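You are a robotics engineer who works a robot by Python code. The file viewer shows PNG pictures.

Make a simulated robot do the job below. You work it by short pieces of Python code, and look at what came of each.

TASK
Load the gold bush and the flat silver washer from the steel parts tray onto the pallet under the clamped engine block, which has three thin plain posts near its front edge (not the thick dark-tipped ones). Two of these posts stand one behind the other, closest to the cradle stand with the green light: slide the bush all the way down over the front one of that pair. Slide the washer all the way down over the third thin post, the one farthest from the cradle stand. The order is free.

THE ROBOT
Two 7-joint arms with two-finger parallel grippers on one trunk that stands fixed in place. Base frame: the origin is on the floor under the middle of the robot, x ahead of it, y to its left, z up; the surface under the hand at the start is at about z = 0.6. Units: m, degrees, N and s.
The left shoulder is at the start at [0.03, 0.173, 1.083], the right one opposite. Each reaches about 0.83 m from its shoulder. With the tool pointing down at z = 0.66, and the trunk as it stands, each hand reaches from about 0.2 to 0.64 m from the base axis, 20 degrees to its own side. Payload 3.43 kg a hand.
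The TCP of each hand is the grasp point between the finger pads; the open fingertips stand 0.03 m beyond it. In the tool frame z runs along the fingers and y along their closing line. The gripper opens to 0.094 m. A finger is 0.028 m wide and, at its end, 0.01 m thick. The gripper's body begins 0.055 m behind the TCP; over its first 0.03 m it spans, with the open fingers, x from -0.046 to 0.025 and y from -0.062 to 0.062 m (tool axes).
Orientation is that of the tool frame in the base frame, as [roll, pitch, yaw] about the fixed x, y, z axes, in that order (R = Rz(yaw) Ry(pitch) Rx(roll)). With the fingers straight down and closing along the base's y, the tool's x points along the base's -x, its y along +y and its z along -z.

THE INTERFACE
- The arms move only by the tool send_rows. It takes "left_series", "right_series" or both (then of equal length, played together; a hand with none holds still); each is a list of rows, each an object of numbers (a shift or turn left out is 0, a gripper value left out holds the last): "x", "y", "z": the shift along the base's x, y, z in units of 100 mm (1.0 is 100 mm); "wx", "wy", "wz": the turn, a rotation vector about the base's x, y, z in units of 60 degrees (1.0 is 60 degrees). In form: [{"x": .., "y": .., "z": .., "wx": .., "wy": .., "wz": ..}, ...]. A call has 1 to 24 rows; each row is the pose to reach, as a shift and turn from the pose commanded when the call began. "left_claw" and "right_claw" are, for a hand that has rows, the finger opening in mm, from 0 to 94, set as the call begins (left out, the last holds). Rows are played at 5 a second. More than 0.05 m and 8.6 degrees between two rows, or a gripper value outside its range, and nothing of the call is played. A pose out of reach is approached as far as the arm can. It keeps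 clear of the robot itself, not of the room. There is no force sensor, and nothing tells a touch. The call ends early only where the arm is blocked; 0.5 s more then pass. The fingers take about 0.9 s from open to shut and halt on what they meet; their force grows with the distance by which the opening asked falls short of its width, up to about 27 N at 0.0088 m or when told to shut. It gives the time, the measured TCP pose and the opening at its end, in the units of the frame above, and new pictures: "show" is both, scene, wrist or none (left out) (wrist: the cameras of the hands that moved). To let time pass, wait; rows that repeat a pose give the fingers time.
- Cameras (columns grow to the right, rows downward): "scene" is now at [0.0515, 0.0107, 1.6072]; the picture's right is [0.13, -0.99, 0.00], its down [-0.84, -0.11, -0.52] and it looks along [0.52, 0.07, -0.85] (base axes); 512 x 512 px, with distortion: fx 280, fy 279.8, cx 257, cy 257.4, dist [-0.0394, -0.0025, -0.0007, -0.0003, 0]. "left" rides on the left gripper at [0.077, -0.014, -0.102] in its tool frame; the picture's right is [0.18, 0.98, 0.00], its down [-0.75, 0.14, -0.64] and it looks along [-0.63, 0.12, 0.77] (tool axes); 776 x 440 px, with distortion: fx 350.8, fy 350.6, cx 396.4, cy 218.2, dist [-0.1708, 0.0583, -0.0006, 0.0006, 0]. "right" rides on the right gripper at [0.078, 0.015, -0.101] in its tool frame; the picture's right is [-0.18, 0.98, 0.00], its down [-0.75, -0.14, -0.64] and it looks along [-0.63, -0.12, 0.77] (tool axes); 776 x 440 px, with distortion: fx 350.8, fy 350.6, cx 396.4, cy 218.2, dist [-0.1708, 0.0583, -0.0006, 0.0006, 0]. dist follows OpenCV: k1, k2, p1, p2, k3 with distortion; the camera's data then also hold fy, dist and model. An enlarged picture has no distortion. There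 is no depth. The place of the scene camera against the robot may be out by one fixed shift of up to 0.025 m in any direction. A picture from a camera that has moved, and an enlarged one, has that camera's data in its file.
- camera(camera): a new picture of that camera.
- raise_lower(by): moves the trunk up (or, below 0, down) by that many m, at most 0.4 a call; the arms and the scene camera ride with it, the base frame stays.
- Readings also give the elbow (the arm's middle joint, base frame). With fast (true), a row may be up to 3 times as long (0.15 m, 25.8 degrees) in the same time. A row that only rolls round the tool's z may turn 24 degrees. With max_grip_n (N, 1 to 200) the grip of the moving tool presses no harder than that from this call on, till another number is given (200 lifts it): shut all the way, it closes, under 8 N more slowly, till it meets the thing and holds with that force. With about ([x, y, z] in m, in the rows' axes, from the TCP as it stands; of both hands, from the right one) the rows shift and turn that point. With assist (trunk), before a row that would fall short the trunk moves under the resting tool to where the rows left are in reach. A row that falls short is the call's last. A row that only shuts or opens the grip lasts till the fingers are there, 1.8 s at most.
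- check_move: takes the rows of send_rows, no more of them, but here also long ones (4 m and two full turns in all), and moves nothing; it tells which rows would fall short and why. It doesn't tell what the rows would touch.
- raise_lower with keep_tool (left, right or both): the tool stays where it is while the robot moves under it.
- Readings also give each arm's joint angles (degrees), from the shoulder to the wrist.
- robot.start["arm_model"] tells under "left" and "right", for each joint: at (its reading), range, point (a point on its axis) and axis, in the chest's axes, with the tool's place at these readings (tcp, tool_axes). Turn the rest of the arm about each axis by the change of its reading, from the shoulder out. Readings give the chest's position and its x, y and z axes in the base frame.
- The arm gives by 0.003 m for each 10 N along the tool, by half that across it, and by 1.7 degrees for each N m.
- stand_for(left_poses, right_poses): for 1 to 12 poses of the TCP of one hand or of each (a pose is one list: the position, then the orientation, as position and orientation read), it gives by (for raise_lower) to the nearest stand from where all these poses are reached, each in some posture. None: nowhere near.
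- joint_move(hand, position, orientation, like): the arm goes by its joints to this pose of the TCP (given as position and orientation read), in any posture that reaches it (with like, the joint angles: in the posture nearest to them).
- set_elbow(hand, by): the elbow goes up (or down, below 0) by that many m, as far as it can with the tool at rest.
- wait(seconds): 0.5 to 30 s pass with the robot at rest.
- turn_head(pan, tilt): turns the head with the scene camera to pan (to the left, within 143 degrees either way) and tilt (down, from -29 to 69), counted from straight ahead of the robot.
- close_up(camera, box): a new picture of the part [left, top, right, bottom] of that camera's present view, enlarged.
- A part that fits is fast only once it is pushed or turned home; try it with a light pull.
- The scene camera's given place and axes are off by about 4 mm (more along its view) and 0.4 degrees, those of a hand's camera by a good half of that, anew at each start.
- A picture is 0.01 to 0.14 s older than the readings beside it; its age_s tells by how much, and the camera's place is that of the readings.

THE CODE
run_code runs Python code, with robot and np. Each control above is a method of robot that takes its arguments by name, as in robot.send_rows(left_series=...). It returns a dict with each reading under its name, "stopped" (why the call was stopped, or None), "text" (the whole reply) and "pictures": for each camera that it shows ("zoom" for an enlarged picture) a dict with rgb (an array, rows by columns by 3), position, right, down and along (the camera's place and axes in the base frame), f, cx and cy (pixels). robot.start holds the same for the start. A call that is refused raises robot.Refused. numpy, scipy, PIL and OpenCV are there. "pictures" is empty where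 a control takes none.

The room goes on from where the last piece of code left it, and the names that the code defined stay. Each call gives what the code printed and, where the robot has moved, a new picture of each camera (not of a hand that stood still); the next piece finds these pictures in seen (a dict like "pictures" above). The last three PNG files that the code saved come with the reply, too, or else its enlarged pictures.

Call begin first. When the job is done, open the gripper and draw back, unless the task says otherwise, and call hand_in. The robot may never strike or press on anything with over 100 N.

Request:
begin()

```text
The code runs in /workdir/runs/start0.
time: 0.0
left_position: [0.3712, 0.2128, 1.0652]
left_orientation: [-180.0, 0.0, 180.0]
left_finger_gap: 0.0939
left_joint angles: [-2.1, 6.7, 2.6, 115.2, -23.1, 61.9, 16.4]
left_elbow: [0.099, 0.2759, 1.3853]
right_position: [0.4849, -0.1497, 1.0334]
right_orientation: [-180.0, 0.0, 180.0]
right_finger_gap: 0.0939
right_joint angles: [-14.4, 29.5, -6.9, 92.4, -18.6, 62.5, 17.5]
right_elbow: [0.2165, -0.2247, 1.3427]
trunk travel left (down, up): [-0.2, 0.21]
chest position: [-0.0, -0.0003, 1.0834]
chest axes: [[1.0, 0.0, 0.0], [0.0, 1.0, 0.0], [0.0, 0.0, 1.0]]
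head pan, tilt: [7.4, 58.4]
at 0 s; pictures: scene, right, left
```

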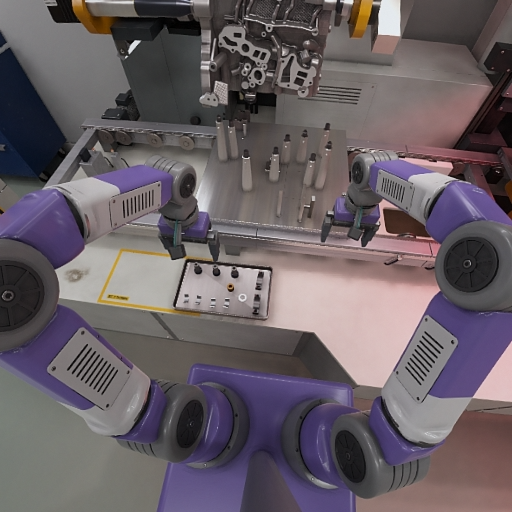

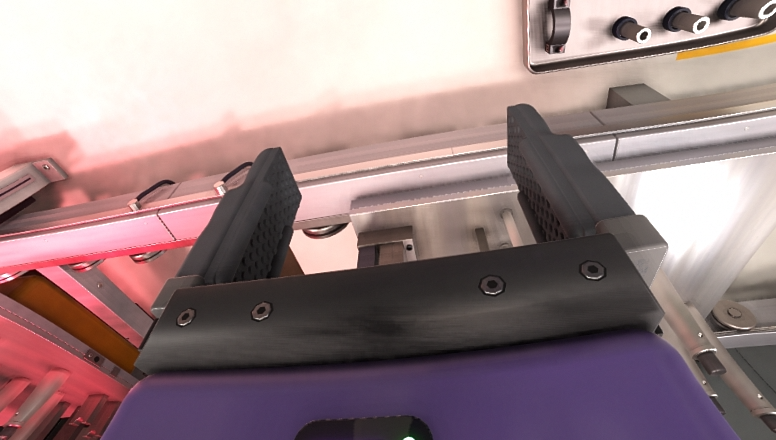

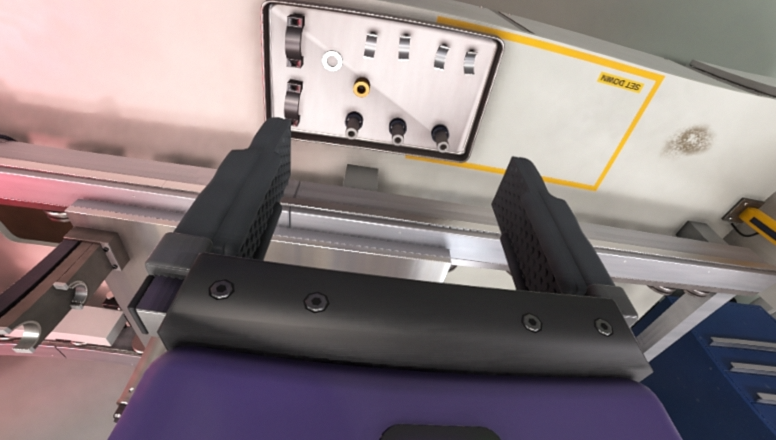

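```python
from PIL import Image
import cv2, json
print({k:(v if k not in('pictures','arm_model','text') else '') for k,v in robot.start.items()})
print(robot.start['arm_model'])
def info(p):
    return {k:(np.round(v,4).tolist() if isinstance(v,(list,np.ndarray)) else v) for k,v in p.items() if k!='rgb'}
for k,p in robot.start['pictures'].items(): print(k,info(p))
def save(p,n): Image.fromarray(np.asarray(p['rgb']).astype(np.uint8)).save(n)
z1=robot.close_up(camera='scene',box=[170,235,280,345])['pictures']['zoom']
z2=robot.close_up(camera='scene',box=[250,160,350,260])['pictures']['zoom']
z3=robot.close_up(camera='scene',box=[180,70,400,290])['pictures']['zoom']
print(info(z1),info(z2),z1['rgb'].shape)
save(z1,'a.png');save(z2,'b.png');save(z3,'c.png')
```

```text
{'stopped': None, 'text': '', 'time': 0.0, 'left_position': [0.3712, 0.2128, 1.0652], 'left_orientation': [-180.0, 0.0, 180.0], 'left_finger_gap': 0.0939, 'left_joint angles': [-2.1, 6.7, 2.6, 115.2, -23.1, 61.9, 16.4], 'left_elbow': [0.099, 0.2759, 1.3853], 'right_position': [0.4849, -0.1497, 1.0334], 'right_orientation': [-180.0, 0.0, 180.0], 'right_finger_gap': 0.0939, 'right_joint angles': [-14.4, 29.5, -6.9, 92.4, -18.6, 62.5, 17.5], 'right_elbow': [0.2165, -0.2247, 1.3427], 'trunk travel left (down, up)': [-0.2, 0.21], 'chest position': [-0.0, -0.0003, 1.0834], 'chest axes': [[1.0, 0.0, 0.0], [0.0, 1.0, 0.0], [0.0, 0.0, 1.0]], 'head pan, tilt': [7.4, 58.4], 'pictures': '', 'arm_model': ''}
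{'left': {'at': [-2.09, 6.66, 2.64, 115.16, -23.14, 61.95, 16.39], 'range': [[-129.0, 129.0], [-84.0, 118.0], [-147.0, 147.0], [2.0, 147.0], [-164.0, 164.0], [-115.0, 115.0], [-172.0, 172.0]], 'point': [[0.03, 0.1192, -0.1485], [0.03, 0.1734, 0.0], [0.0412, 0.206, 0.0904], [0.1025, 0.2778, 0.2984], [0.2018, 0.2631, 0.2824], [0.3731, 0.2128, 0.1873], [0.3731, 0.2128, 0.1173]], 'axis': [[0.0, 0.3429, 0.9394], [0.0365, 0.9387, -0.3427], [-0.1159, -0.3366, -0.9345], [0.0822, 0.9343, -0.3468], [-0.8467, 0.249, 0.4703], [0.2822, 0.9594, 0.0001], [0.0, -0.0001, 1.0]], 'slides': [False, False, False, False, False, False, False], 'tcp': [0.3731, 0.2128, -0.0177], 'tool_axes': [[-1.0, 0.0, 0.0], [0.0, 1.0, 0.0001], [0.0, 0.0001, -1.0]]}, 'right': {'at': [-14.4, 29.5, -6.92, 92.38, -18.59, 62.54, 17.52], 'range': [[-129.0, 129.0], [-84.0, 118.0], [-147.0, 147.0], [2.0, 147.0], [-164.0, 164.0], [-115.0, 115.0], [-172.0, 172.0]], 'point': [[0.03, -0.1192, -0.1485], [0.03, -0.1734, 0.0], [0.0761, -0.1912, 0.0831], [0.2145, -0.2234, 0.262], [0.3133, -0.204, 0.248], [0.4846, -0.15, 0.1547], [0.4846, -0.15, 0.0847]], 'axis': [[0.0, 0.3429, -0.9394], [-0.2487, 0.9099, 0.3321], [0.4769, -0.1834, 0.8596], [-0.1452, 0.9481, 0.2829], [0.8463, 0.2672, -0.4608], [-0.3011, 0.9536, -0.0001], [0.0003, 0.0, -1.0]], 'slides': [False, False, False, False, False, False, False], 'tcp': [0.4846, -0.15, -0.0503], 'tool_axes': [[-1.0, 0.0, -0.0003], [0.0, 1.0, 0.0], [0.0003, 0.0, -1.0]]}}
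scene {'position': [0.0515, 0.0107, 1.6072], 'right': [0.1292, -0.9916, 0.0], 'down': [-0.8446, -0.11, -0.5239], 'along': [0.5195, 0.0677, -0.8518], 'f': 280.0, 'cx': 257.0, 'cy': 257.4, 'fy': 279.8, 'dist': [-0.0394, -0.0025, -0.0007, -0.0003, 0.0], 'model': 'radial', 'age_s': 0.103}
right {'position': [0.4083, -0.136, 1.1354], 'right': [0.1845, 0.9828, -0.0005], 'down': [0.7544, -0.1413, 0.6411], 'along': [0.6299, -0.1187, -0.7675], 'f': 350.8, 'cx': 396.4, 'cy': 218.2, 'fy': 350.6, 'dist': [-0.1708, 0.0583, -0.0006, 0.0006, 0.0], 'model': 'radial', 'age_s': 0.089}
left {'position': [0.2963, 0.1987, 1.168], 'right': [-0.1846, 0.9828, -0.0015], 'down': [0.7536, 0.1425, 0.6417], 'along': [0.6309, 0.1174, -0.767], 'f': 350.8, 'cx': 396.4, 'cy': 218.2, 'fy': 350.6, 'dist': [-0.1708, 0.0583, -0.0006, 0.0006, 0.0], 'model': 'radial', 'age_s': 0.092}
{'position': [0.0515, 0.0107, 1.6072], 'right': [0.1292, -0.9916, 0.0], 'down': [-0.8446, -0.11, -0.5239], 'along': [0.5195, 0.0677, -0.8518], 'f': 1293.0, 'cx': 405.0, 'cy': 103.7, 'age_s': 0.103} {'position': [0.0515, 0.0107, 1.6072], 'right': [0.1292, -0.9916, 0.0], 'down': [-0.8446, -0.11, -0.5239], 'along': [0.5195, 0.0677, -0.8518], 'f': 1419.9, 'cx': 35.6, 'cy': 498.5, 'age_s': 0.103} (512, 512, 3)
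at 0 s; pictures: a.png, b.png, c.png
```

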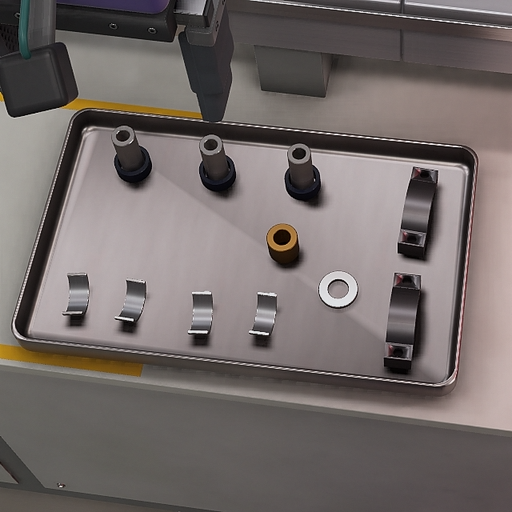

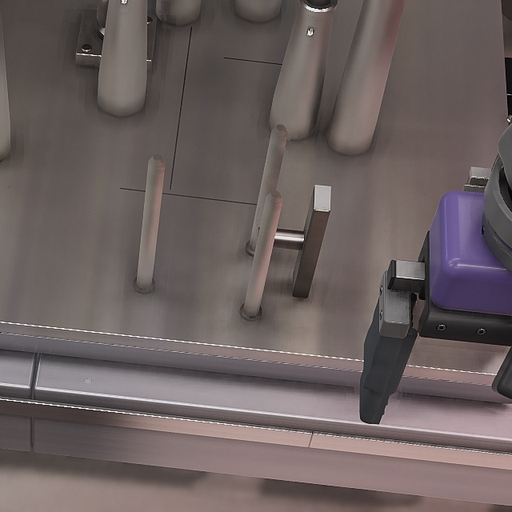

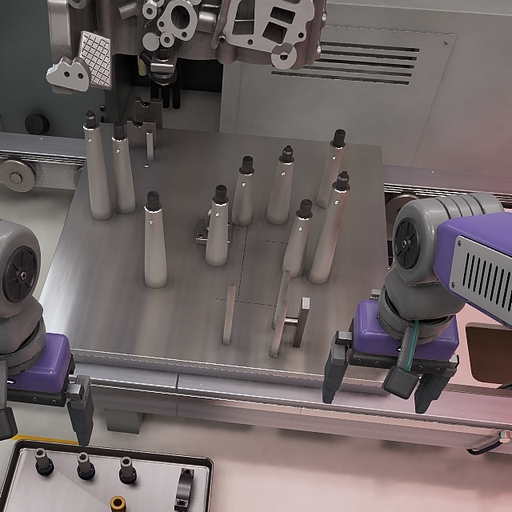

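```python
from scipy.spatial.transform import Rotation as Rot
def ray(p,u,v):
    if p.get('dist') is not None:
        K=np.array([[p['f'],0,p['cx']],[0,p.get('fy',p['f']),p['cy']],[0,0,1.]])
        x,y=cv2.undistortPointsIter(np.array([[[u,v]]],float),K,np.array(p['dist'],float),None,None,(3,100,1e-10))[0,0]
    else:
        x,y=(u-p['cx'])/p['f'],(v-p['cy'])/p['f']
    d=x*np.array(p['right'])+y*np.array(p['down'])+np.array(p['along'])
    return np.array(p['position'],float),d/np.linalg.norm(d)
def proj(p,X):
    X=np.array(X,float)-np.array(p['position'])
    c=np.array([X@np.array(p['right']),X@np.array(p['down']),X@np.array(p['along'])])
    x,y=c[0]/c[2],c[1]/c[2]
    if p.get('dist') is not None:
        k1,k2,p1,p2,k3=p['dist'];r2=x*x+y*y;s=1+k1*r2+k2*r2*r2+k3*r2**3
        x,y=x*s+2*p1*x*y+p2*(r2+2*x*x),y*s+p1*(r2+2*y*y)+2*p2*x*y
    return np.array([p['f']*x+p['cx'],p.get('fy',p['f'])*y+p['cy']])
def tri(rs):
    A=np.zeros((3,3));b=np.zeros(3)
    for o,d in rs:
        M=np.eye(3)-np.outer(d,d);A+=M;b+=M@o
    X=np.linalg.solve(A,b)
    return X,[round(float(np.linalg.norm(np.cross(X-o,d))),4) for o,d in rs]
def atz(r,z):
    o,d=r;return o+d*(z-o[2])/d[2]
S0=robot.start['pictures']
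print('bush',tri([ray(z1,283,236),ray(S0['left'],362,88)]))
print('washer',tri([ray(z1,337.5,289),ray(S0['left'],332,61)]))
r=robot.turn_head(pan=-20,tilt=45)
save(r['pictures']['scene'],'a.png')
r=robot.turn_head(pan=0,tilt=25)
save(r['pictures']['scene'],'b.png')
r=robot.turn_head(pan=0,tilt=52)
```

```text
bush (array([0.49711133, 0.17582799, 0.63058373]), [0.0085, 0.0085])
washer (array([0.46569095, 0.1244212 , 0.61316864]), [0.0061, 0.0061])
at 4 s; pictures: scene, a.png, b.png
```

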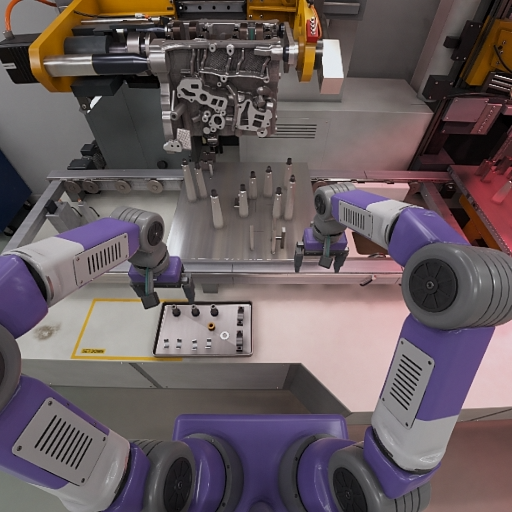

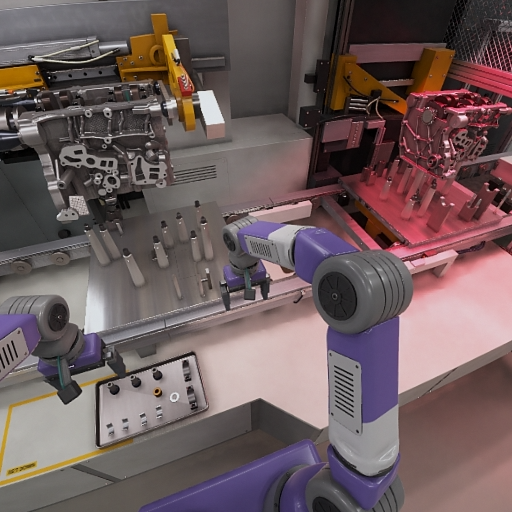

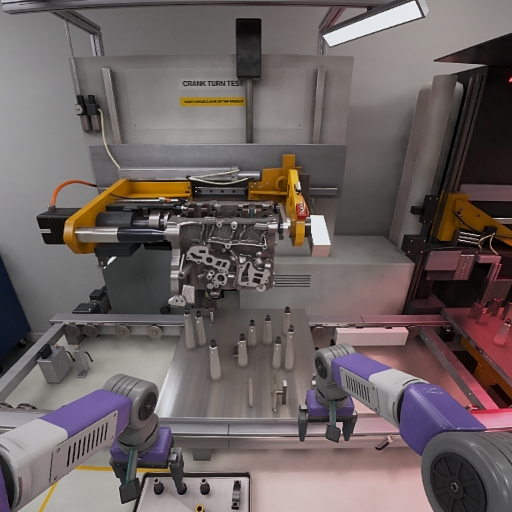

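```python
ST={}
def upd(r):
    for k,v in r.items():
        if k not in('pictures','text'): ST[k]=v
    return r
upd(robot.start); 
def Rm(o): return Rot.from_euler('xyz',o,degrees=True)
def pose(h): return np.array(ST[h+'_position']),Rm(ST[h+'_orientation'])
CMD={h:pose(h) for h in('left','right')}
def mkrows(h,p,R=None,step=0.03,astep=6,hold=0):
    p0,R0=CMD[h]
    if R is None: R=R0
    d=np.array(p)-p0; w=(R*R0.inv()).as_rotvec(degrees=True)
    n=max(1,int(np.ceil(max(np.linalg.norm(d)/step,np.linalg.norm(w)/astep))))
    rows=[]
    for i in list(range(1,n+1))+[n]*hold:
        s=i/n
        rows.append(dict(zip(['x','y','z','wx','wy','wz'],[float(a) for a in np.r_[d*s*10,w*s/60]])))
    return rows
def go(h,p,R=None,step=0.03,astep=6,claw=None,show=None,hold=0,quiet=False,**kw):
    p=np.array(p,float);p0,R0=CMD[h]
    if R is None:R=R0
    d=p-p0; w=(R*R0.inv()).as_rotvec(degrees=True)
    n=max(1,int(np.ceil(max(np.linalg.norm(d)/step,np.linalg.norm(w)/astep))))
    k=int(np.ceil(n/(22-hold)))
    for j in range(1,k+1):
        pj=p0+d*j/k;Rj=Rot.from_rotvec(w*j/k,degrees=True)*R0
        a={h+'_series':mkrows(h,pj,Rj,step,astep,hold if j==k else 0)}
        if claw is not None:a[h+'_claw']=claw
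        if show and j==k:a['show']=show
        r=upd(robot.send_rows(**a,**kw))
        CMD[h]=(pj,Rj)
        pm,Rr=pose(h)
        e=pm-pj;ea=(Rr*Rj.inv()).as_rotvec(degrees=True)
        if r['stopped'] or np.linalg.norm(e)>0.006:
            print('!!',r['stopped'],r['text']);
            if r['stopped']: CMD[h]=pose(h)
            break
    if not quiet: print(h,np.round(pm,4),ST[h+'_orientation'],'err mm',np.round(e*1000,1),np.round(ea,2),'gap',ST[h+'_finger_gap'],'t',ST['time'])
    return r
r=go('right',[0.40,-0.33,1.06])
print(r['text'])
z=robot.close_up(camera='scene',box=[220,180,360,320])['pictures']['zoom'];save(z,'a.png');zs=z
```

```text
right [ 0.4017 -0.3291  1.061 ] [179.9, 0.1, 180.0] err mm [1.7 0.9 1. ] [ 0.1 -0.1  0. ] gap 0.0939 t 5.7
time: 5.7
left_position: [0.3713, 0.2128, 1.0651]
left_orientation: [-180.0, 0.0, 180.0]
left_finger_gap: 0.0939
left_joint angles: [-2.1, 6.7, 2.6, 115.2, -23.1, 61.9, 16.4]
left_elbow: [0.099, 0.2759, 1.3853]
right_position: [0.4017, -0.3291, 1.061]
right_orientation: [179.9, 0.1, 180.0]
right_finger_gap: 0.0939
right_joint angles: [1.1, 10.7, -13.3, 103.2, -19.1, 62.7, -5.8]
right_elbow: [0.1241, -0.2878, 1.3702]
right joints allow a turn about the tool's z of: [180.0, -170.0]
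trunk travel left (down, up): [-0.2, 0.21]
chest position: [0.0001, -0.0003, 1.0834]
chest axes: [[1.0, 0.0, -0.0001], [0.0, 1.0, 0.0], [0.0001, 0.0, 1.0]]
head pan, tilt: [0.0, 52.1]
at 6 s; pictures: scene, right, a.png
```

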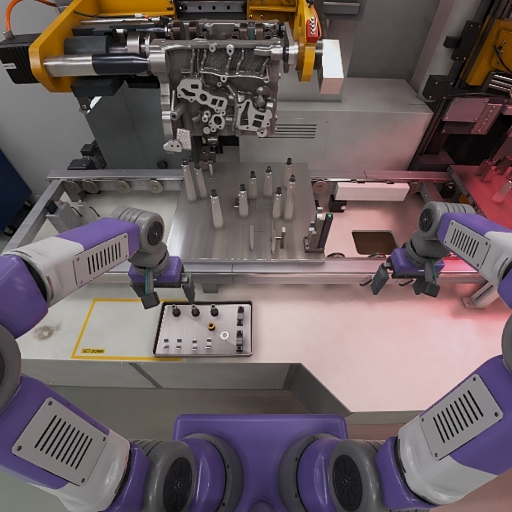

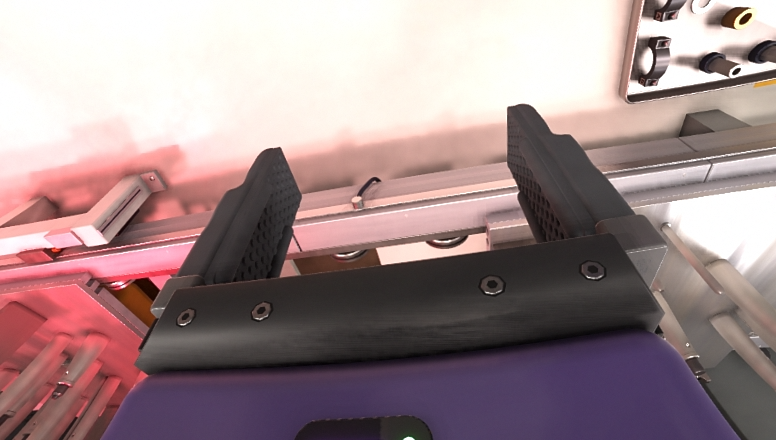

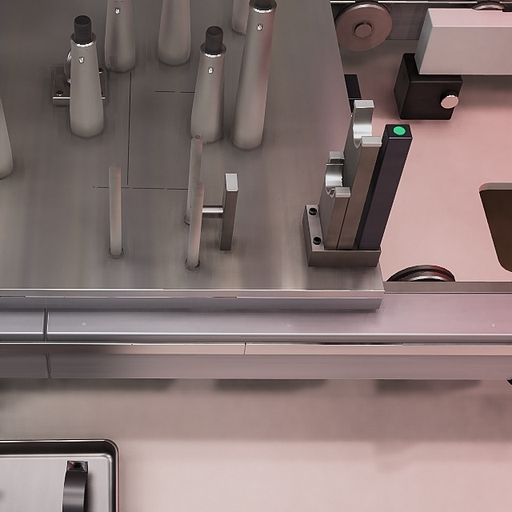

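```python
print('front base',tri([ray(z2,252,313),ray(S0['right'],506,212)]))
print('plate',tri([ray(z2,300,295),ray(S0['right'],479,229)]))
for zz in (0.7,0.75,0.8):
    print(zz,[np.round(atz(ray(z2,*uv),zz),3) for uv in [(252,313),(254,247),(144,286)]])
z=robot.close_up(camera='scene',box=[225,195,310,280])['pictures']['zoom'];save(z,'a.png');zs2=z
save(S0['right'],'b.png')
```

```text
front base (array([ 0.68935647, -0.05709268,  0.82427273]), [0.0087, 0.0087])
plate (array([ 0.7168677 , -0.08982208,  0.81675478]), [0.0085, 0.0085])
0.7 [array([ 0.804, -0.069,  0.7  ]), array([ 0.875, -0.067,  0.7  ]), array([0.821, 0.021, 0.7  ])]
0.75 [array([ 0.762, -0.065,  0.75 ]), array([ 0.83 , -0.063,  0.75 ]), array([0.778, 0.02 , 0.75 ])]
0.8 [array([ 0.721, -0.06 ,  0.8  ]), array([ 0.784, -0.059,  0.8  ]), array([0.736, 0.02 , 0.8  ])]
at 6 s; pictures: a.png, b.png
```

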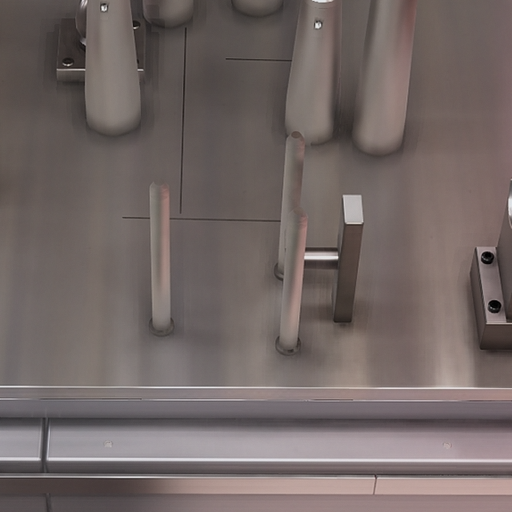

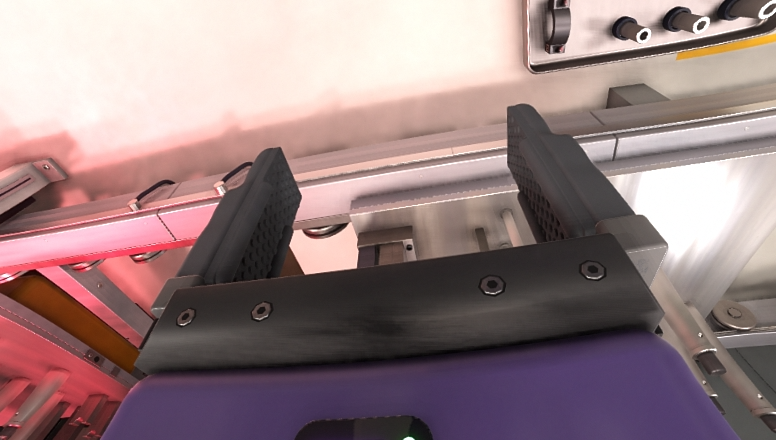

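```python
for h in('left','right'):
  for p in ([0.70,-0.06,0.85],[0.70,-0.06,0.96],[0.72,0.02,0.85],[0.72,0.02,0.96],[0.49,0.17,0.64]):
    for pit in (0,15,30,45):
        R=Rot.from_euler('y',-pit,degrees=True)*Rm([180,0,180])
        o=R.as_euler('xyz',degrees=True).tolist()
        r=robot.stand_for(**{h+'_poses':[list(p)+o]})
        print(h,p,pit,r['text'][:120].replace('\n',' | '))
```

```text
left [0.7, -0.06, 0.85] 0 by: None
left [0.7, -0.06, 0.85] 15 by: None
left [0.7, -0.06, 0.85] 30 by: None
left [0.7, -0.06, 0.85] 45 by: -0.1
left [0.7, -0.06, 0.96] 0 by: None
left [0.7, -0.06, 0.96] 15 by: None
left [0.7, -0.06, 0.96] 30 by: None
left [0.7, -0.06, 0.96] 45 by: 0.0
left [0.72, 0.02, 0.85] 0 by: None
left [0.72, 0.02, 0.85] 15 by: None
left [0.72, 0.02, 0.85] 30 by: None
left [0.72, 0.02, 0.85] 45 by: -0.1
left [0.72, 0.02, 0.96] 0 by: None
left [0.72, 0.02, 0.96] 15 by: None
left [0.72, 0.02, 0.96] 30 by: None
left [0.72, 0.02, 0.96] 45 by: 0.0
left [0.49, 0.17, 0.64] 0 by: -0.1
left [0.49, 0.17, 0.64] 15 by: 0.0
left [0.49, 0.17, 0.64] 30 by: 0.0
left [0.49, 0.17, 0.64] 45 by: 0.0
right [0.7, -0.06, 0.85] 0 by: None
right [0.7, -0.06, 0.85] 15 by: None
right [0.7, -0.06, 0.85] 30 by: 0.0
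right [0.7, -0.06, 0.85] 45 by: -0.1
right [0.7, -0.06, 0.96] 0 by: None
right [0.7, -0.06, 0.96] 15 by: None
right [0.7, -0.06, 0.96] 30 by: 0.0
right [0.7, -0.06, 0.96] 45 by: 0.0
right [0.72, 0.02, 0.85] 0 by: None
right [0.72, 0.02, 0.85] 15 by: None
right [0.72, 0.02, 0.85] 30 by: None
right [0.72, 0.02, 0.85] 45 by: -0.1
right [0.72, 0.02, 0.96] 0 by: None
right [0.72, 0.02, 0.96] 15 by: None
right [0.72, 0.02, 0.96] 30 by: None
right [0.72, 0.02, 0.96] 45 by: 0.0
right [0.49, 0.17, 0.64] 0 by: -0.2
right [0.49, 0.17, 0.64] 15 by: -0.1
right [0.49, 0.17, 0.64] 30 by: -0.1
right [0.49, 0.17, 0.64] 45 by: -0.2
at 6 s; pictures: scene
```

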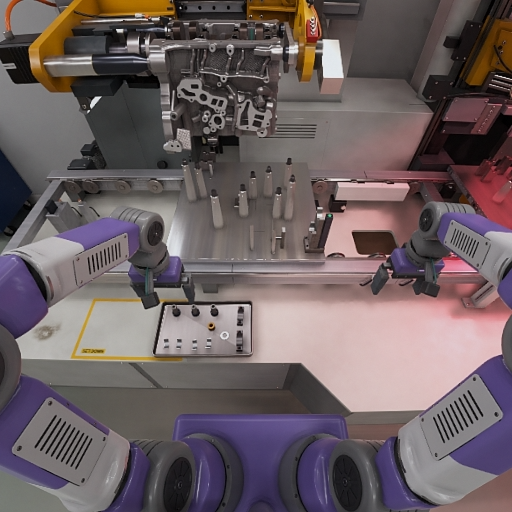

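```python
from scipy.optimize import least_squares
AM=robot.start['arm_model']
def fk(h,q,cz=1.0834,allp=False):
    m=AM[h];R=np.eye(3);t=np.zeros(3);pts=[]
    for i in range(7):
        a=np.array(m['axis'][i]);a=a/np.linalg.norm(a);p=np.array(m['point'][i])
        pts.append(R@p+t+[0,0,cz])
        Ri=Rot.from_rotvec(a*np.radians(q[i]-m['at'][i])).as_matrix()
        t=R@(p-Ri@p)+t;R=R@Ri
    P=R@np.array(m['tcp'])+t+[0,0,cz];RR=Rot.from_matrix(R@np.array(m['tool_axes']).T)
    return (P,RR,np.array(pts)) if allp else (P,RR)
print(fk('right',ST['right_joint angles'])[0],ST['right_position'])
def TR(tilt,az=0,top=True):
    # fingers point forward-down, tilt from vertical; az: heading; top: camera on the upper/far side
    return Rot.from_euler('z',az,degrees=True)*Rot.from_euler('y',-tilt,degrees=True)*Rm([180,0,0 if top else 180])
def ik(h,p,R,cz,q0,reg=1e-4):
    rg=np.array(AM[h]['range']);mid=rg.mean(1);hw=(rg[:,1]-rg[:,0])/2
    def f(q):
        P,RR=fk(h,q,cz);return np.r_[(P-p)*10,(RR*R.inv()).as_rotvec(),0.01*((q-mid)/hw)**4]
    s=least_squares(f,np.clip(q0,rg[:,0]+1,rg[:,1]-1),bounds=(rg[:,0],rg[:,1]),max_nfev=60,x_scale=50)
    return s.x,np.linalg.norm(s.fun[:6])
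rng=np.random.default_rng(0)
def sols(h,p,R,cz,n=10):
    out=[];rg=np.array(AM[h]['range'])
    for i in range(n):
        q0=np.r_[ST[h+'_joint angles'][:4]+rng.normal(0,15,4),rng.uniform(rg[4:,0],rg[4:,1])]
        q,e=ik(h,np.array(p),R,cz,q0)
        if e<3e-3 and not any(np.abs(q-o).max()<15 for o in out): out.append(q)
    return out
for h,p,az in [('left',[0.49,0.17,0.63],0),('left',[0.71,0.02,0.83],-12),('left',[0.71,0.02,0.95],-12),('left',[0.70,-0.06,0.83],-18),('right',[0.70,-0.06,0.83],10),('right',[0.49,0.17,0.63],35)]:
    print(h,p,az)
    for q in sols(h,p,TR(45,az),0.9834,8): print('   ',np.round(q),np.round(fk(h,q,0.9834,True)[2][3],2))
```

```text
[ 0.40082257 -0.32868671  1.05980197] [0.4017, -0.3291, 1.061]
left [0.49, 0.17, 0.63] 0
    [ 41.  72.  29. 119.  12. -57. 118.] [0.28 0.38 0.98]
    [ -36.   89.  -51.  119.   -9.  -54. -134.] [0.31 0.01 1.02]
left [0.71, 0.02, 0.83] -12
    [  -4.   63.   15.   69.  -83.   23. -122.] [0.33 0.18 1.1 ]
    [ -5.  63.  13.  69. 100. -22.  57.] [0.33 0.18 1.1 ]
    [-36.  72. -48.  69.  73.  18. 128.] [0.3  0.05 1.11]
    [  6.  67.  34.  69.  83. -34.  58.] [0.34 0.22 1.07]
left [0.71, 0.02, 0.95] -12
    [  5.  60.  45.  64.  95. -45.  42.] [0.32 0.22 1.11]
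    [  -5.   54.   21.   64.  -64.   34. -143.] [0.31 0.19 1.15]
    [-45.  73. -73.  64.  74.  39. 142.] [0.27 0.02 1.13]
    [ -2.  56.  28.  64. 110. -37.  39.] [0.31 0.2  1.14]
    [ -43.   68.  -63.   64. -119.  -33.  -34.] [0.27 0.04 1.15]
left [0.7, -0.06, 0.83] -18
    [-40.  76. -48.  64.  66.  19. 136.] [0.29 0.02 1.1 ]
    [ -3.  71.  31.  63.  88. -32.  54.] [0.34 0.17 1.07]
    [-10.  68.  15.  63. 102. -24.  52.] [0.33 0.14 1.09]
    [  -7.   69.   23.   64.  -85.   28. -127.] [0.34 0.15 1.08]
    [ -40.   77.  -48.   64. -113.  -20.  -44.] [0.29 0.02 1.1 ]
right [0.7, -0.06, 0.83] 10
    [  -3.   58.    9.   75.  -85.   18. -116.] [ 0.32 -0.2   1.12]
    [-34.  69. -48.  75.  83.  17. 115.] [ 0.3  -0.06  1.13]
    [  1.  59.  16.  75.  90. -22.  65.] [ 0.32 -0.21  1.11]
right [0.49, 0.17, 0.63] 35
    [ -4.  88.  27.  93.  25. -41. 110.] [ 0.35 -0.13  0.98]
    [ -63.   97.  -43.   93.  -18.  -34. -128.] [0.19 0.1  1.02]
    [-67. 101. -48.  93. 159.  36.  63.] [0.17 0.12 1.  ]
at 6 s; pictures: none, as the robot has not moved
```

```python
p=np.array([0.47,0.17,0.92]);R=TR(45,0)
ss=sols('left',p,R,1.0834,10)
for q in ss: print(np.round(q),np.round(fk('left',q,1.0834,True)[2][3],2))
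q1,e=ik('left',p,R,1.0834,np.array([41,60,29,119,12,-57,118.]));print(q1.round(),e)
q0=np.array(ST['left_joint angles'])
for s in np.linspace(0,1,9):
    P,RR,pts=fk('left',q0+(q1-q0)*s,1.0834,True);print(np.round(P,3),np.round(pts[3],2),np.round(pts[5],2))
```

```text
[ 37.  37.  41. 137.  39. -48. 117.] [0.22 0.36 1.27]
[ 20.  32.  21. 137.  32. -41. 130.] [0.22 0.31 1.31]
[ -60.   70.  -76.  137.  -39.  -48. -114.] [ 0.21 -0.03  1.26]
[  37.   38.   41.  137. -141.   48.  -64.] [0.22 0.36 1.27]
[-61.  73. -77. 137. 140.  50.  70.] [ 0.21 -0.04  1.25]
[ 45.  43.  51. 137.  41. -53. 108.] 0.00012683977507669652
[0.373 0.213 1.065] [0.1  0.28 1.38] [0.37 0.21 1.27]
[0.398 0.163 1.032] [0.13 0.28 1.37] [0.38 0.2  1.23]
[0.421 0.121 1.008] [0.15 0.29 1.36] [0.38 0.19 1.2 ]
[0.443 0.093 0.992] [0.17 0.3  1.35] [0.38 0.19 1.16]
[0.463 0.08  0.979] [0.19 0.31 1.33] [0.37 0.18 1.13]
[0.48  0.084 0.967] [0.2  0.33 1.31] [0.36 0.18 1.11]
[0.489 0.103 0.953] [0.21 0.35 1.29] [0.35 0.17 1.09]
[0.486 0.133 0.937] [0.22 0.37 1.27] [0.34 0.17 1.07]
[0.47 0.17 0.92] [0.22 0.39 1.24] [0.33 0.17 1.06]
at 6 s; pictures: none, as the robot has not moved
```

```python
def eul(R): return R.as_euler('xyz',degrees=True).tolist()
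r=upd(robot.joint_move(hand='left',position=p.tolist(),orientation=eul(R),like=q1.tolist()))
print(r['text']);CMD['left']=(p,R)
```

```text
time: 8.8
left_position: [0.4703, 0.1698, 0.919]
left_orientation: [180.0, -45.0, 0.2]
left_finger_gap: 0.0939
left_joint angles: [44.0, 42.0, 49.8, 136.7, 41.1, -52.0, 109.5]
left_elbow: [0.2133, 0.3853, 1.245]
right_position: [0.4019, -0.3287, 1.061]
right_orientation: [-180.0, 0.0, 180.0]
right_finger_gap: 0.0939
right_joint angles: [1.0, 10.8, -13.2, 103.1, -19.2, 62.8, -5.6]
right_elbow: [0.1241, -0.2878, 1.3702]
trunk travel left (down, up): [-0.2, 0.21]
chest position: [-0.0, -0.0003, 1.083]
chest axes: [[1.0, 0.0, 0.0], [0.0, 1.0, 0.0], [0.0, 0.0, 1.0]]
head pan, tilt: [0.0, 52.1]
at 9 s; pictures: scene, left
```

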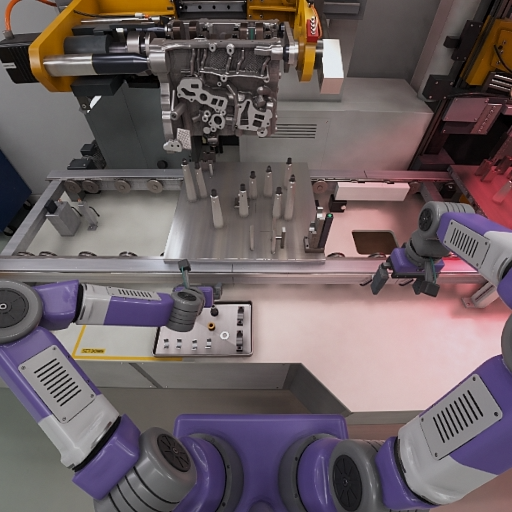

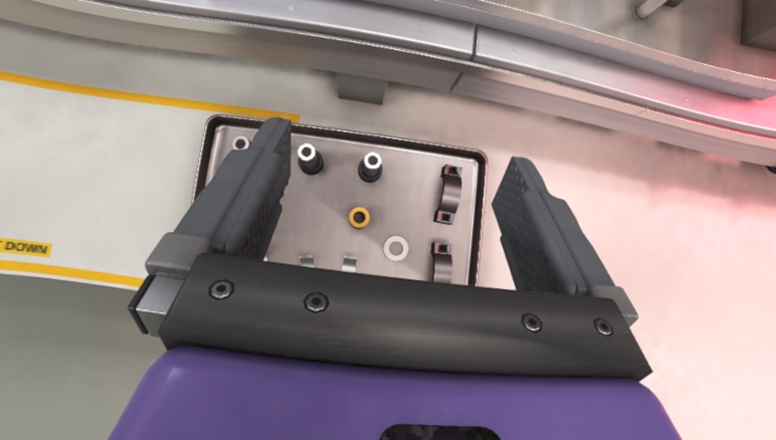

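```python
V={}
V['t0']=seen['left']
V['t0z']=robot.close_up(camera='left',box=[300,150,460,290])['pictures']['zoom'];save(V['t0z'],'a.png')
go('left',[0.50,0.12,1.02])
r=go('left',[0.63,0.02,1.02],TR(45,-10))
print(ST['left_joint angles'])
```

```text
left [0.5023 0.1197 1.0224] [-179.9, -45.0, 0.1] err mm [ 2.3 -0.3  2.4] [0.07 0.   0.17] gap 0.0939 t 10.1
left [0.6311 0.0212 1.0202] [-179.8, -44.9, -10.1] err mm [1.1 1.2 0.2] [0.16 0.07 0.04] gap 0.0939 t 11.7
[13.9, 53.7, 50.0, 91.4, 77.0, -48.7, 68.4]
at 12 s; pictures: scene, left, a.png
```

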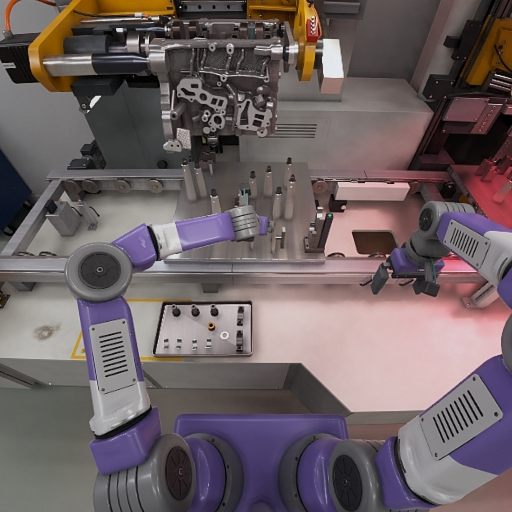

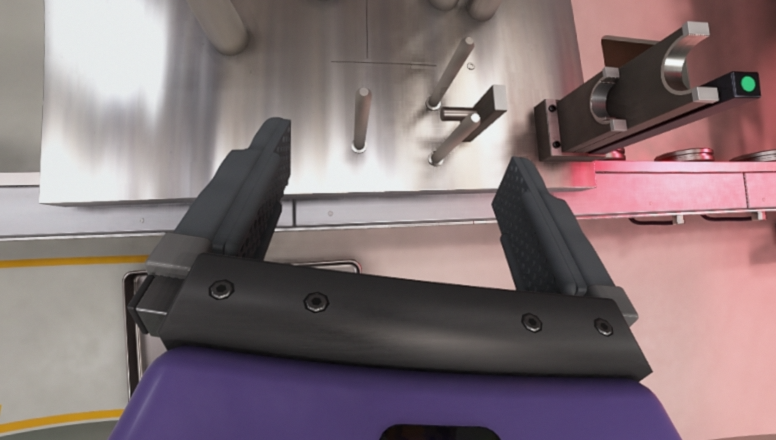

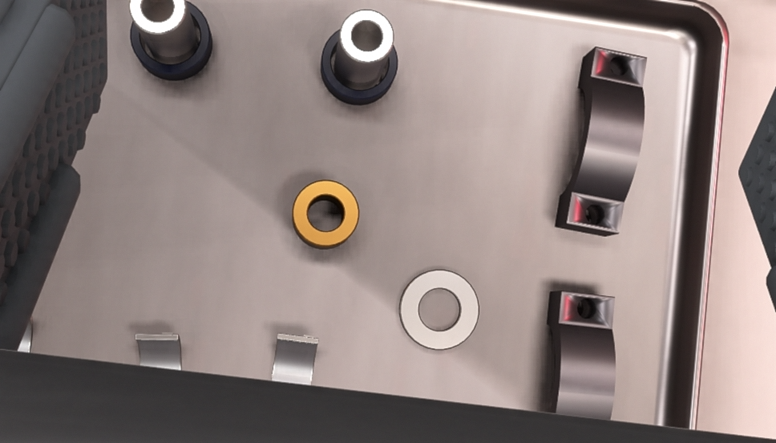

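```python
def zoom(cam,box,name=None):
    z=robot.close_up(camera=cam,box=[int(b) for b in box])['pictures']['zoom']
    if name: save(z,name)
    return z
V['p1']=zoom('left',[320,25,540,175],'a.png')
go('left',[0.63,-0.10,1.02],TR(45,-10))
V['p2f']=robot.camera(camera='left')['pictures']['left']
V['p2']=zoom('left',[190,10,420,170],'b.png')
go('left',[0.69,-0.03,1.02],TR(45,-10))
V['p3']=zoom('left',[270,70,500,230],'c.png')
for k in('p1','p2','p3'):print(info(V[k]))
```

```text
left [ 0.6312 -0.1012  1.02  ] [-179.8, -44.9, -10.0] err mm [ 1.2 -1.2  0. ] [0.16 0.07 0.14] gap 0.0939 t 13.1
left [ 0.6888 -0.0327  1.0201] [-179.9, -44.9, -10.0] err mm [-1.2 -2.7  0.1] [0.09 0.09 0.07] gap 0.0939 t 14.2
{'position': [0.6173, 0.0379, 1.1469], 'right': [-0.0391, -0.9914, 0.1251], 'down': [-0.9965, 0.0295, -0.0781], 'along': [0.0737, -0.1277, -0.9891], 'f': 937.8, 'cx': 289.0, 'cy': 558.5, 'age_s': 0.079}
{'position': [0.6145, -0.0835, 1.1461], 'right': [-0.0373, -0.9914, 0.125], 'down': [-0.9965, 0.0274, -0.0797], 'along': [0.0756, -0.1275, -0.989], 'f': 843.3, 'cx': 635.2, 'cy': 558.7, 'age_s': 0.108}
{'position': [0.6738, -0.0158, 1.1464], 'right': [-0.038, -0.9912, 0.1266], 'down': [-0.9966, 0.0283, -0.0769], 'along': [0.0726, -0.1291, -0.989], 'f': 921.5, 'cx': 420.8, 'cy': 410.5, 'age_s': 0.088}
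at 14 s; pictures: scene, left, a.png, b.png, c.png
```

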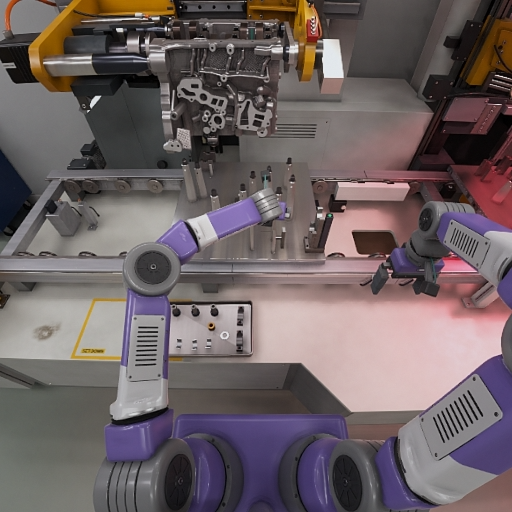

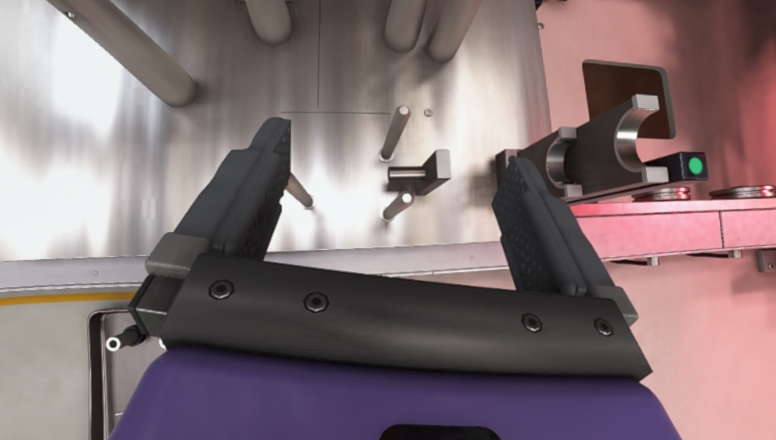

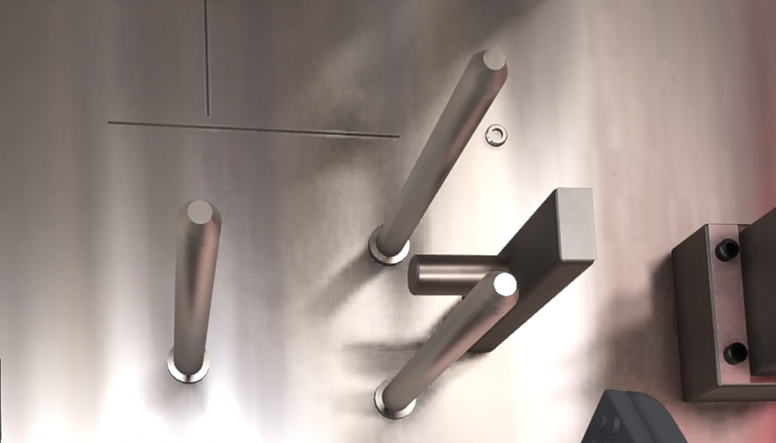

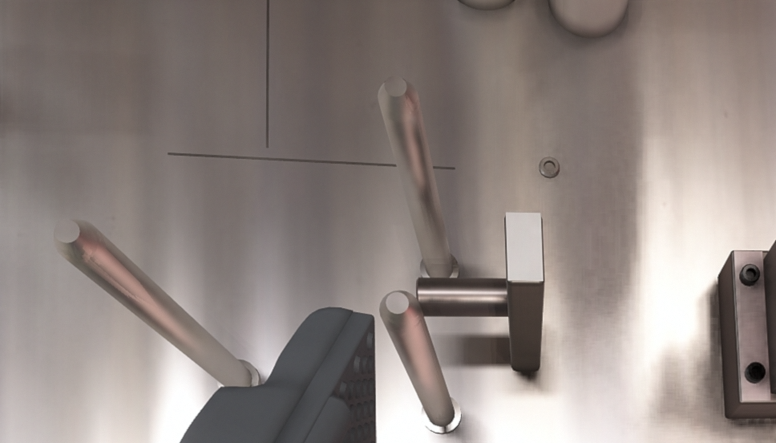

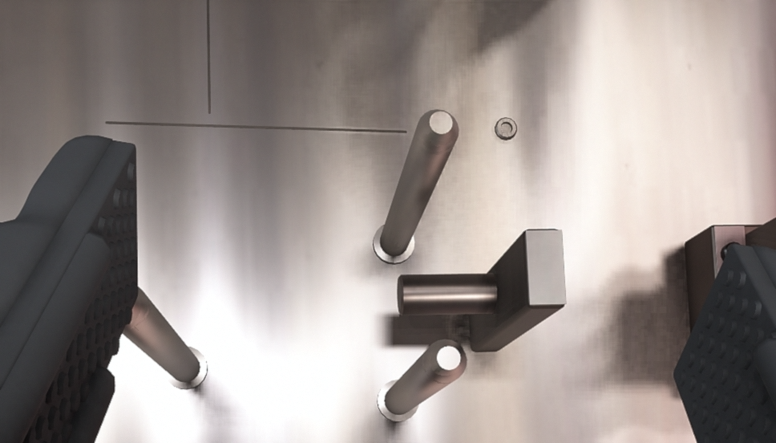

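```python
obs={'Ftip':[(505.5,284),(397.5,302),(448.5,357.5)],'Btip':[(494,60),(395.5,87),(441,123)],'Ltip':[(199.5,212),(67,232),None],
'Fbase':[(395,399),(442,415),(398,401)],'Bbase':[(389,245),(439,266),(394,244)],'Lbase':[(188,363),(242,375),(187,367)],
'screw':[(496,135),(549,167.5),(506,128.5)],'plateFL':[(560,260),(508,281),(529,305)],'plateFR':[(595,260),(544,282),(565,305)],'plateBL':[(557,188),(506,212),(527,230)],
'pinend':[(413,275),(418,297),(400,294)],'lineL':[(108,122),(168,154),(106,122)]}
PT={}
for n,o in obs.items():
    X,e=tri([ray(V[k],*uv) for k,uv in zip(('p1','p2','p3'),o) if uv]);PT[n]=X;print(n,X.round(4),e)
print('bush',tri([ray(V['t0z'],325.5,213),ray(S0['left'],362,88)]))
print('washer',tri([ray(V['t0z'],439.5,309.5),ray(S0['left'],332,61)]))
print(info(V['t0z']))
```

```text
Ftip [ 0.7035 -0.0516  0.9193] [0.0008, 0.0009, 0.0014]
Btip [ 0.764  -0.052   0.9194] [0.0009, 0.0008, 0.0015]
Ltip [0.7174 0.028  0.927 ] [0.0006, 0.0006]
Fbase [ 0.703  -0.0513  0.7991] [0.0009, 0.001, 0.0013]
Bbase [ 0.7634 -0.0514  0.8024] [0.001, 0.0005, 0.0015]
Lbase [0.7186 0.0272 0.7978] [0.0011, 0.0008, 0.0016]
screw [ 0.81   -0.098   0.7991] [0.001, 0.0008, 0.0013]
plateFL [ 0.7223 -0.0807  0.889 ] [0.0009, 0.0008, 0.0014]
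plateFR [ 0.7224 -0.0917  0.8887] [0.001, 0.0008, 0.0012]
plateBL [ 0.744  -0.0807  0.89  ] [0.0009, 0.0009, 0.0016]
pinend [ 0.7347 -0.0482  0.8444] [0.0008, 0.0011, 0.0016]
lineL [0.8108 0.0549 0.7989] [0.001, 0.001, 0.0015]
bush (array([0.48600997, 0.17914389, 0.63881054]), [0.0008, 0.0008])
washer (array([0.45612159, 0.12908672, 0.62639202]), [0.0, 0.0])
{'position': [0.4519, 0.1849, 1.0466], 'right': [0.1332, -0.9821, 0.1328], 'down': [-0.9865, -0.1444, -0.078], 'along': [0.0957, -0.1206, -0.9881], 'f': 1086.0, 'cx': 440.6, 'cy': 215.3, 'age_s': 0.079}
at 14 s; pictures: none, as the robot has not moved
```

```python
go('left',[0.52,0.10,1.02],TR(45,0))
def trunk(by):
    r=upd(robot.raise_lower(by=by))
    for h in('left','right'): CMD[h]=(CMD[h][0]+[0,0,by],CMD[h][1])
    print(r['text'])
trunk(-0.1)
def look(pts,half,name=None,cam='left'):
    f=robot.camera(camera=cam)['pictures'][cam]
    uv=np.array([proj(f,X) for X in pts]);c=(uv.max(0)+uv.min(0))/2
    hw=np.maximum((uv.max(0)-uv.min(0))/2+half,0)
    hw[0]=max(hw[0],hw[1]*776/440);hw[1]=hw[0]*440/776
    box=[max(0,c[0]-hw[0]),max(0,c[1]-hw[1]),min(776,c[0]+hw[0]),min(440,c[1]+hw[1])]
    return zoom(cam,box,name)
B=np.array([0.486,0.179,0.639]);W=np.array([0.456,0.129,0.62])
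go('left',[0.47,0.15,0.76]);V['t1']=look([B,W],35,'a.png')
go('left',[0.39,0.15,0.76]);V['t2']=look([B,W],35,'b.png')
go('left',[0.41,0.21,0.76]);V['t3']=look([B,W],35,'c.png')
```

```text
left [0.5173 0.0998 1.0169] [-179.7, -45.1, 0.0] err mm [-2.7 -0.2 -3.1] [ 0.21 -0.1   0.21] gap 0.0939 t 16.3
time: 18.0
left_position: [0.5182, 0.1002, 0.918]
left_orientation: [-179.7, -45.0, -0.2]
left_finger_gap: 0.0939
left_joint angles: [28.0, 35.7, 53.9, 122.7, 69.3, -51.3, 94.9]
left_elbow: [0.2233, 0.3247, 1.1952]
right_position: [0.4021, -0.3284, 0.9603]
right_orientation: [-180.0, 0.1, 180.0]
right_finger_gap: 0.0939
right_joint angles: [0.9, 10.7, -13.3, 103.0, -19.2, 62.8, -5.7]
right_elbow: [0.1246, -0.2869, 1.2701]
trunk travel left (down, up): [-0.1, 0.31]
chest position: [0.0007, 0.0009, 0.9838]
chest axes: [[1.0, 0.0, 0.0], [0.0, 1.0, 0.0], [0.0, 0.0, 1.0]]
head pan, tilt: [0.0, 52.1]
left [0.4653 0.1484 0.7571] [-179.7, -45.0, -0.1] err mm [-4.7 -1.6 -2.9] [ 0.21 -0.    0.11] gap 0.0939 t 19.6
!! None time: 20.7
left_position: [0.4072, 0.1499, 0.7589]
left_orientation: [-179.7, -45.0, -0.2]
left_finger_gap: 0.0939
left_joint angles: [41.3, 53.6, 41.0, 146.6, 25.9, -69.1, 120.4]
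left_elbow: [0.253, 0.3845, 1.0854]
left hand out of reach, approached as far as the arm can: row 3 (row 3: joint 4 at its end (1 is at the shoulder); short by 0.02 m and 0.0 degrees)
right_position: [0.4017, -0.3298, 0.9607]
right_orientation: [-180.0, 0.0, 180.0]
right_finger_gap: 0.0939
right_joint angles: [1.0, 10.8, -13.3, 103.1, -19.2, 62.7, -5.7]
right_elbow: [0.1246, -0.2869, 1.2701]
left joints allow a turn about the tool's z of: [360.0, -120.0]
trunk travel left (down, up): [-0.1, 0.31]
chest position: [0.0007, 0.0009, 0.9838]
chest axes: [[1.0, 0.0, 0.0], [0.0, 1.0, 0.0], [0.0, 0.0, 1.0]]
head pan, tilt: [0.0, 52.1]
left [0.4072 0.1499 0.7589] [-179.7, -45.0, -0.2] err mm [17.2 -0.1 -1.1] [ 0.21 -0.    0.01] gap 0.0939 t 20.7
!! None time: 21.7
left_position: [0.4277, 0.2113, 0.7595]
left_orientation: [-179.7, -44.9, -0.2]
left_finger_gap: 0.0939
left_joint angles: [50.9, 46.6, 40.0, 142.5, 20.8, -54.7, 117.5]
left_elbow: [0.2049, 0.4135, 1.1107]
right_position: [0.4016, -0.3298, 0.9607]
right_orientation: [-180.0, 0.0, 180.0]
right_finger_gap: 0.0939
right_joint angles: [1.0, 10.8, -13.3, 103.1, -19.2, 62.7, -5.7]
right_elbow: [0.1246, -0.2869, 1.2701]
left joints allow a turn about the tool's z of: [360.0, -130.0]
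trunk travel left (down, up): [-0.1, 0.31]
chest position: [0.0007, 0.0009, 0.9838]
chest axes: [[1.0, 0.0, 0.0], [0.0, 1.0, 0.0], [0.0, 0.0, 1.0]]
head pan, tilt: [0.0, 52.1]
left [0.4277 0.2113 0.7595] [-179.7, -44.9, -0.2] err mm [17.7  1.3 -0.5] [0.21 0.1  0.01] gap 0.0939 t 21.7
at 22 s; pictures: scene, right, left, a.png, b.png, c.png
```

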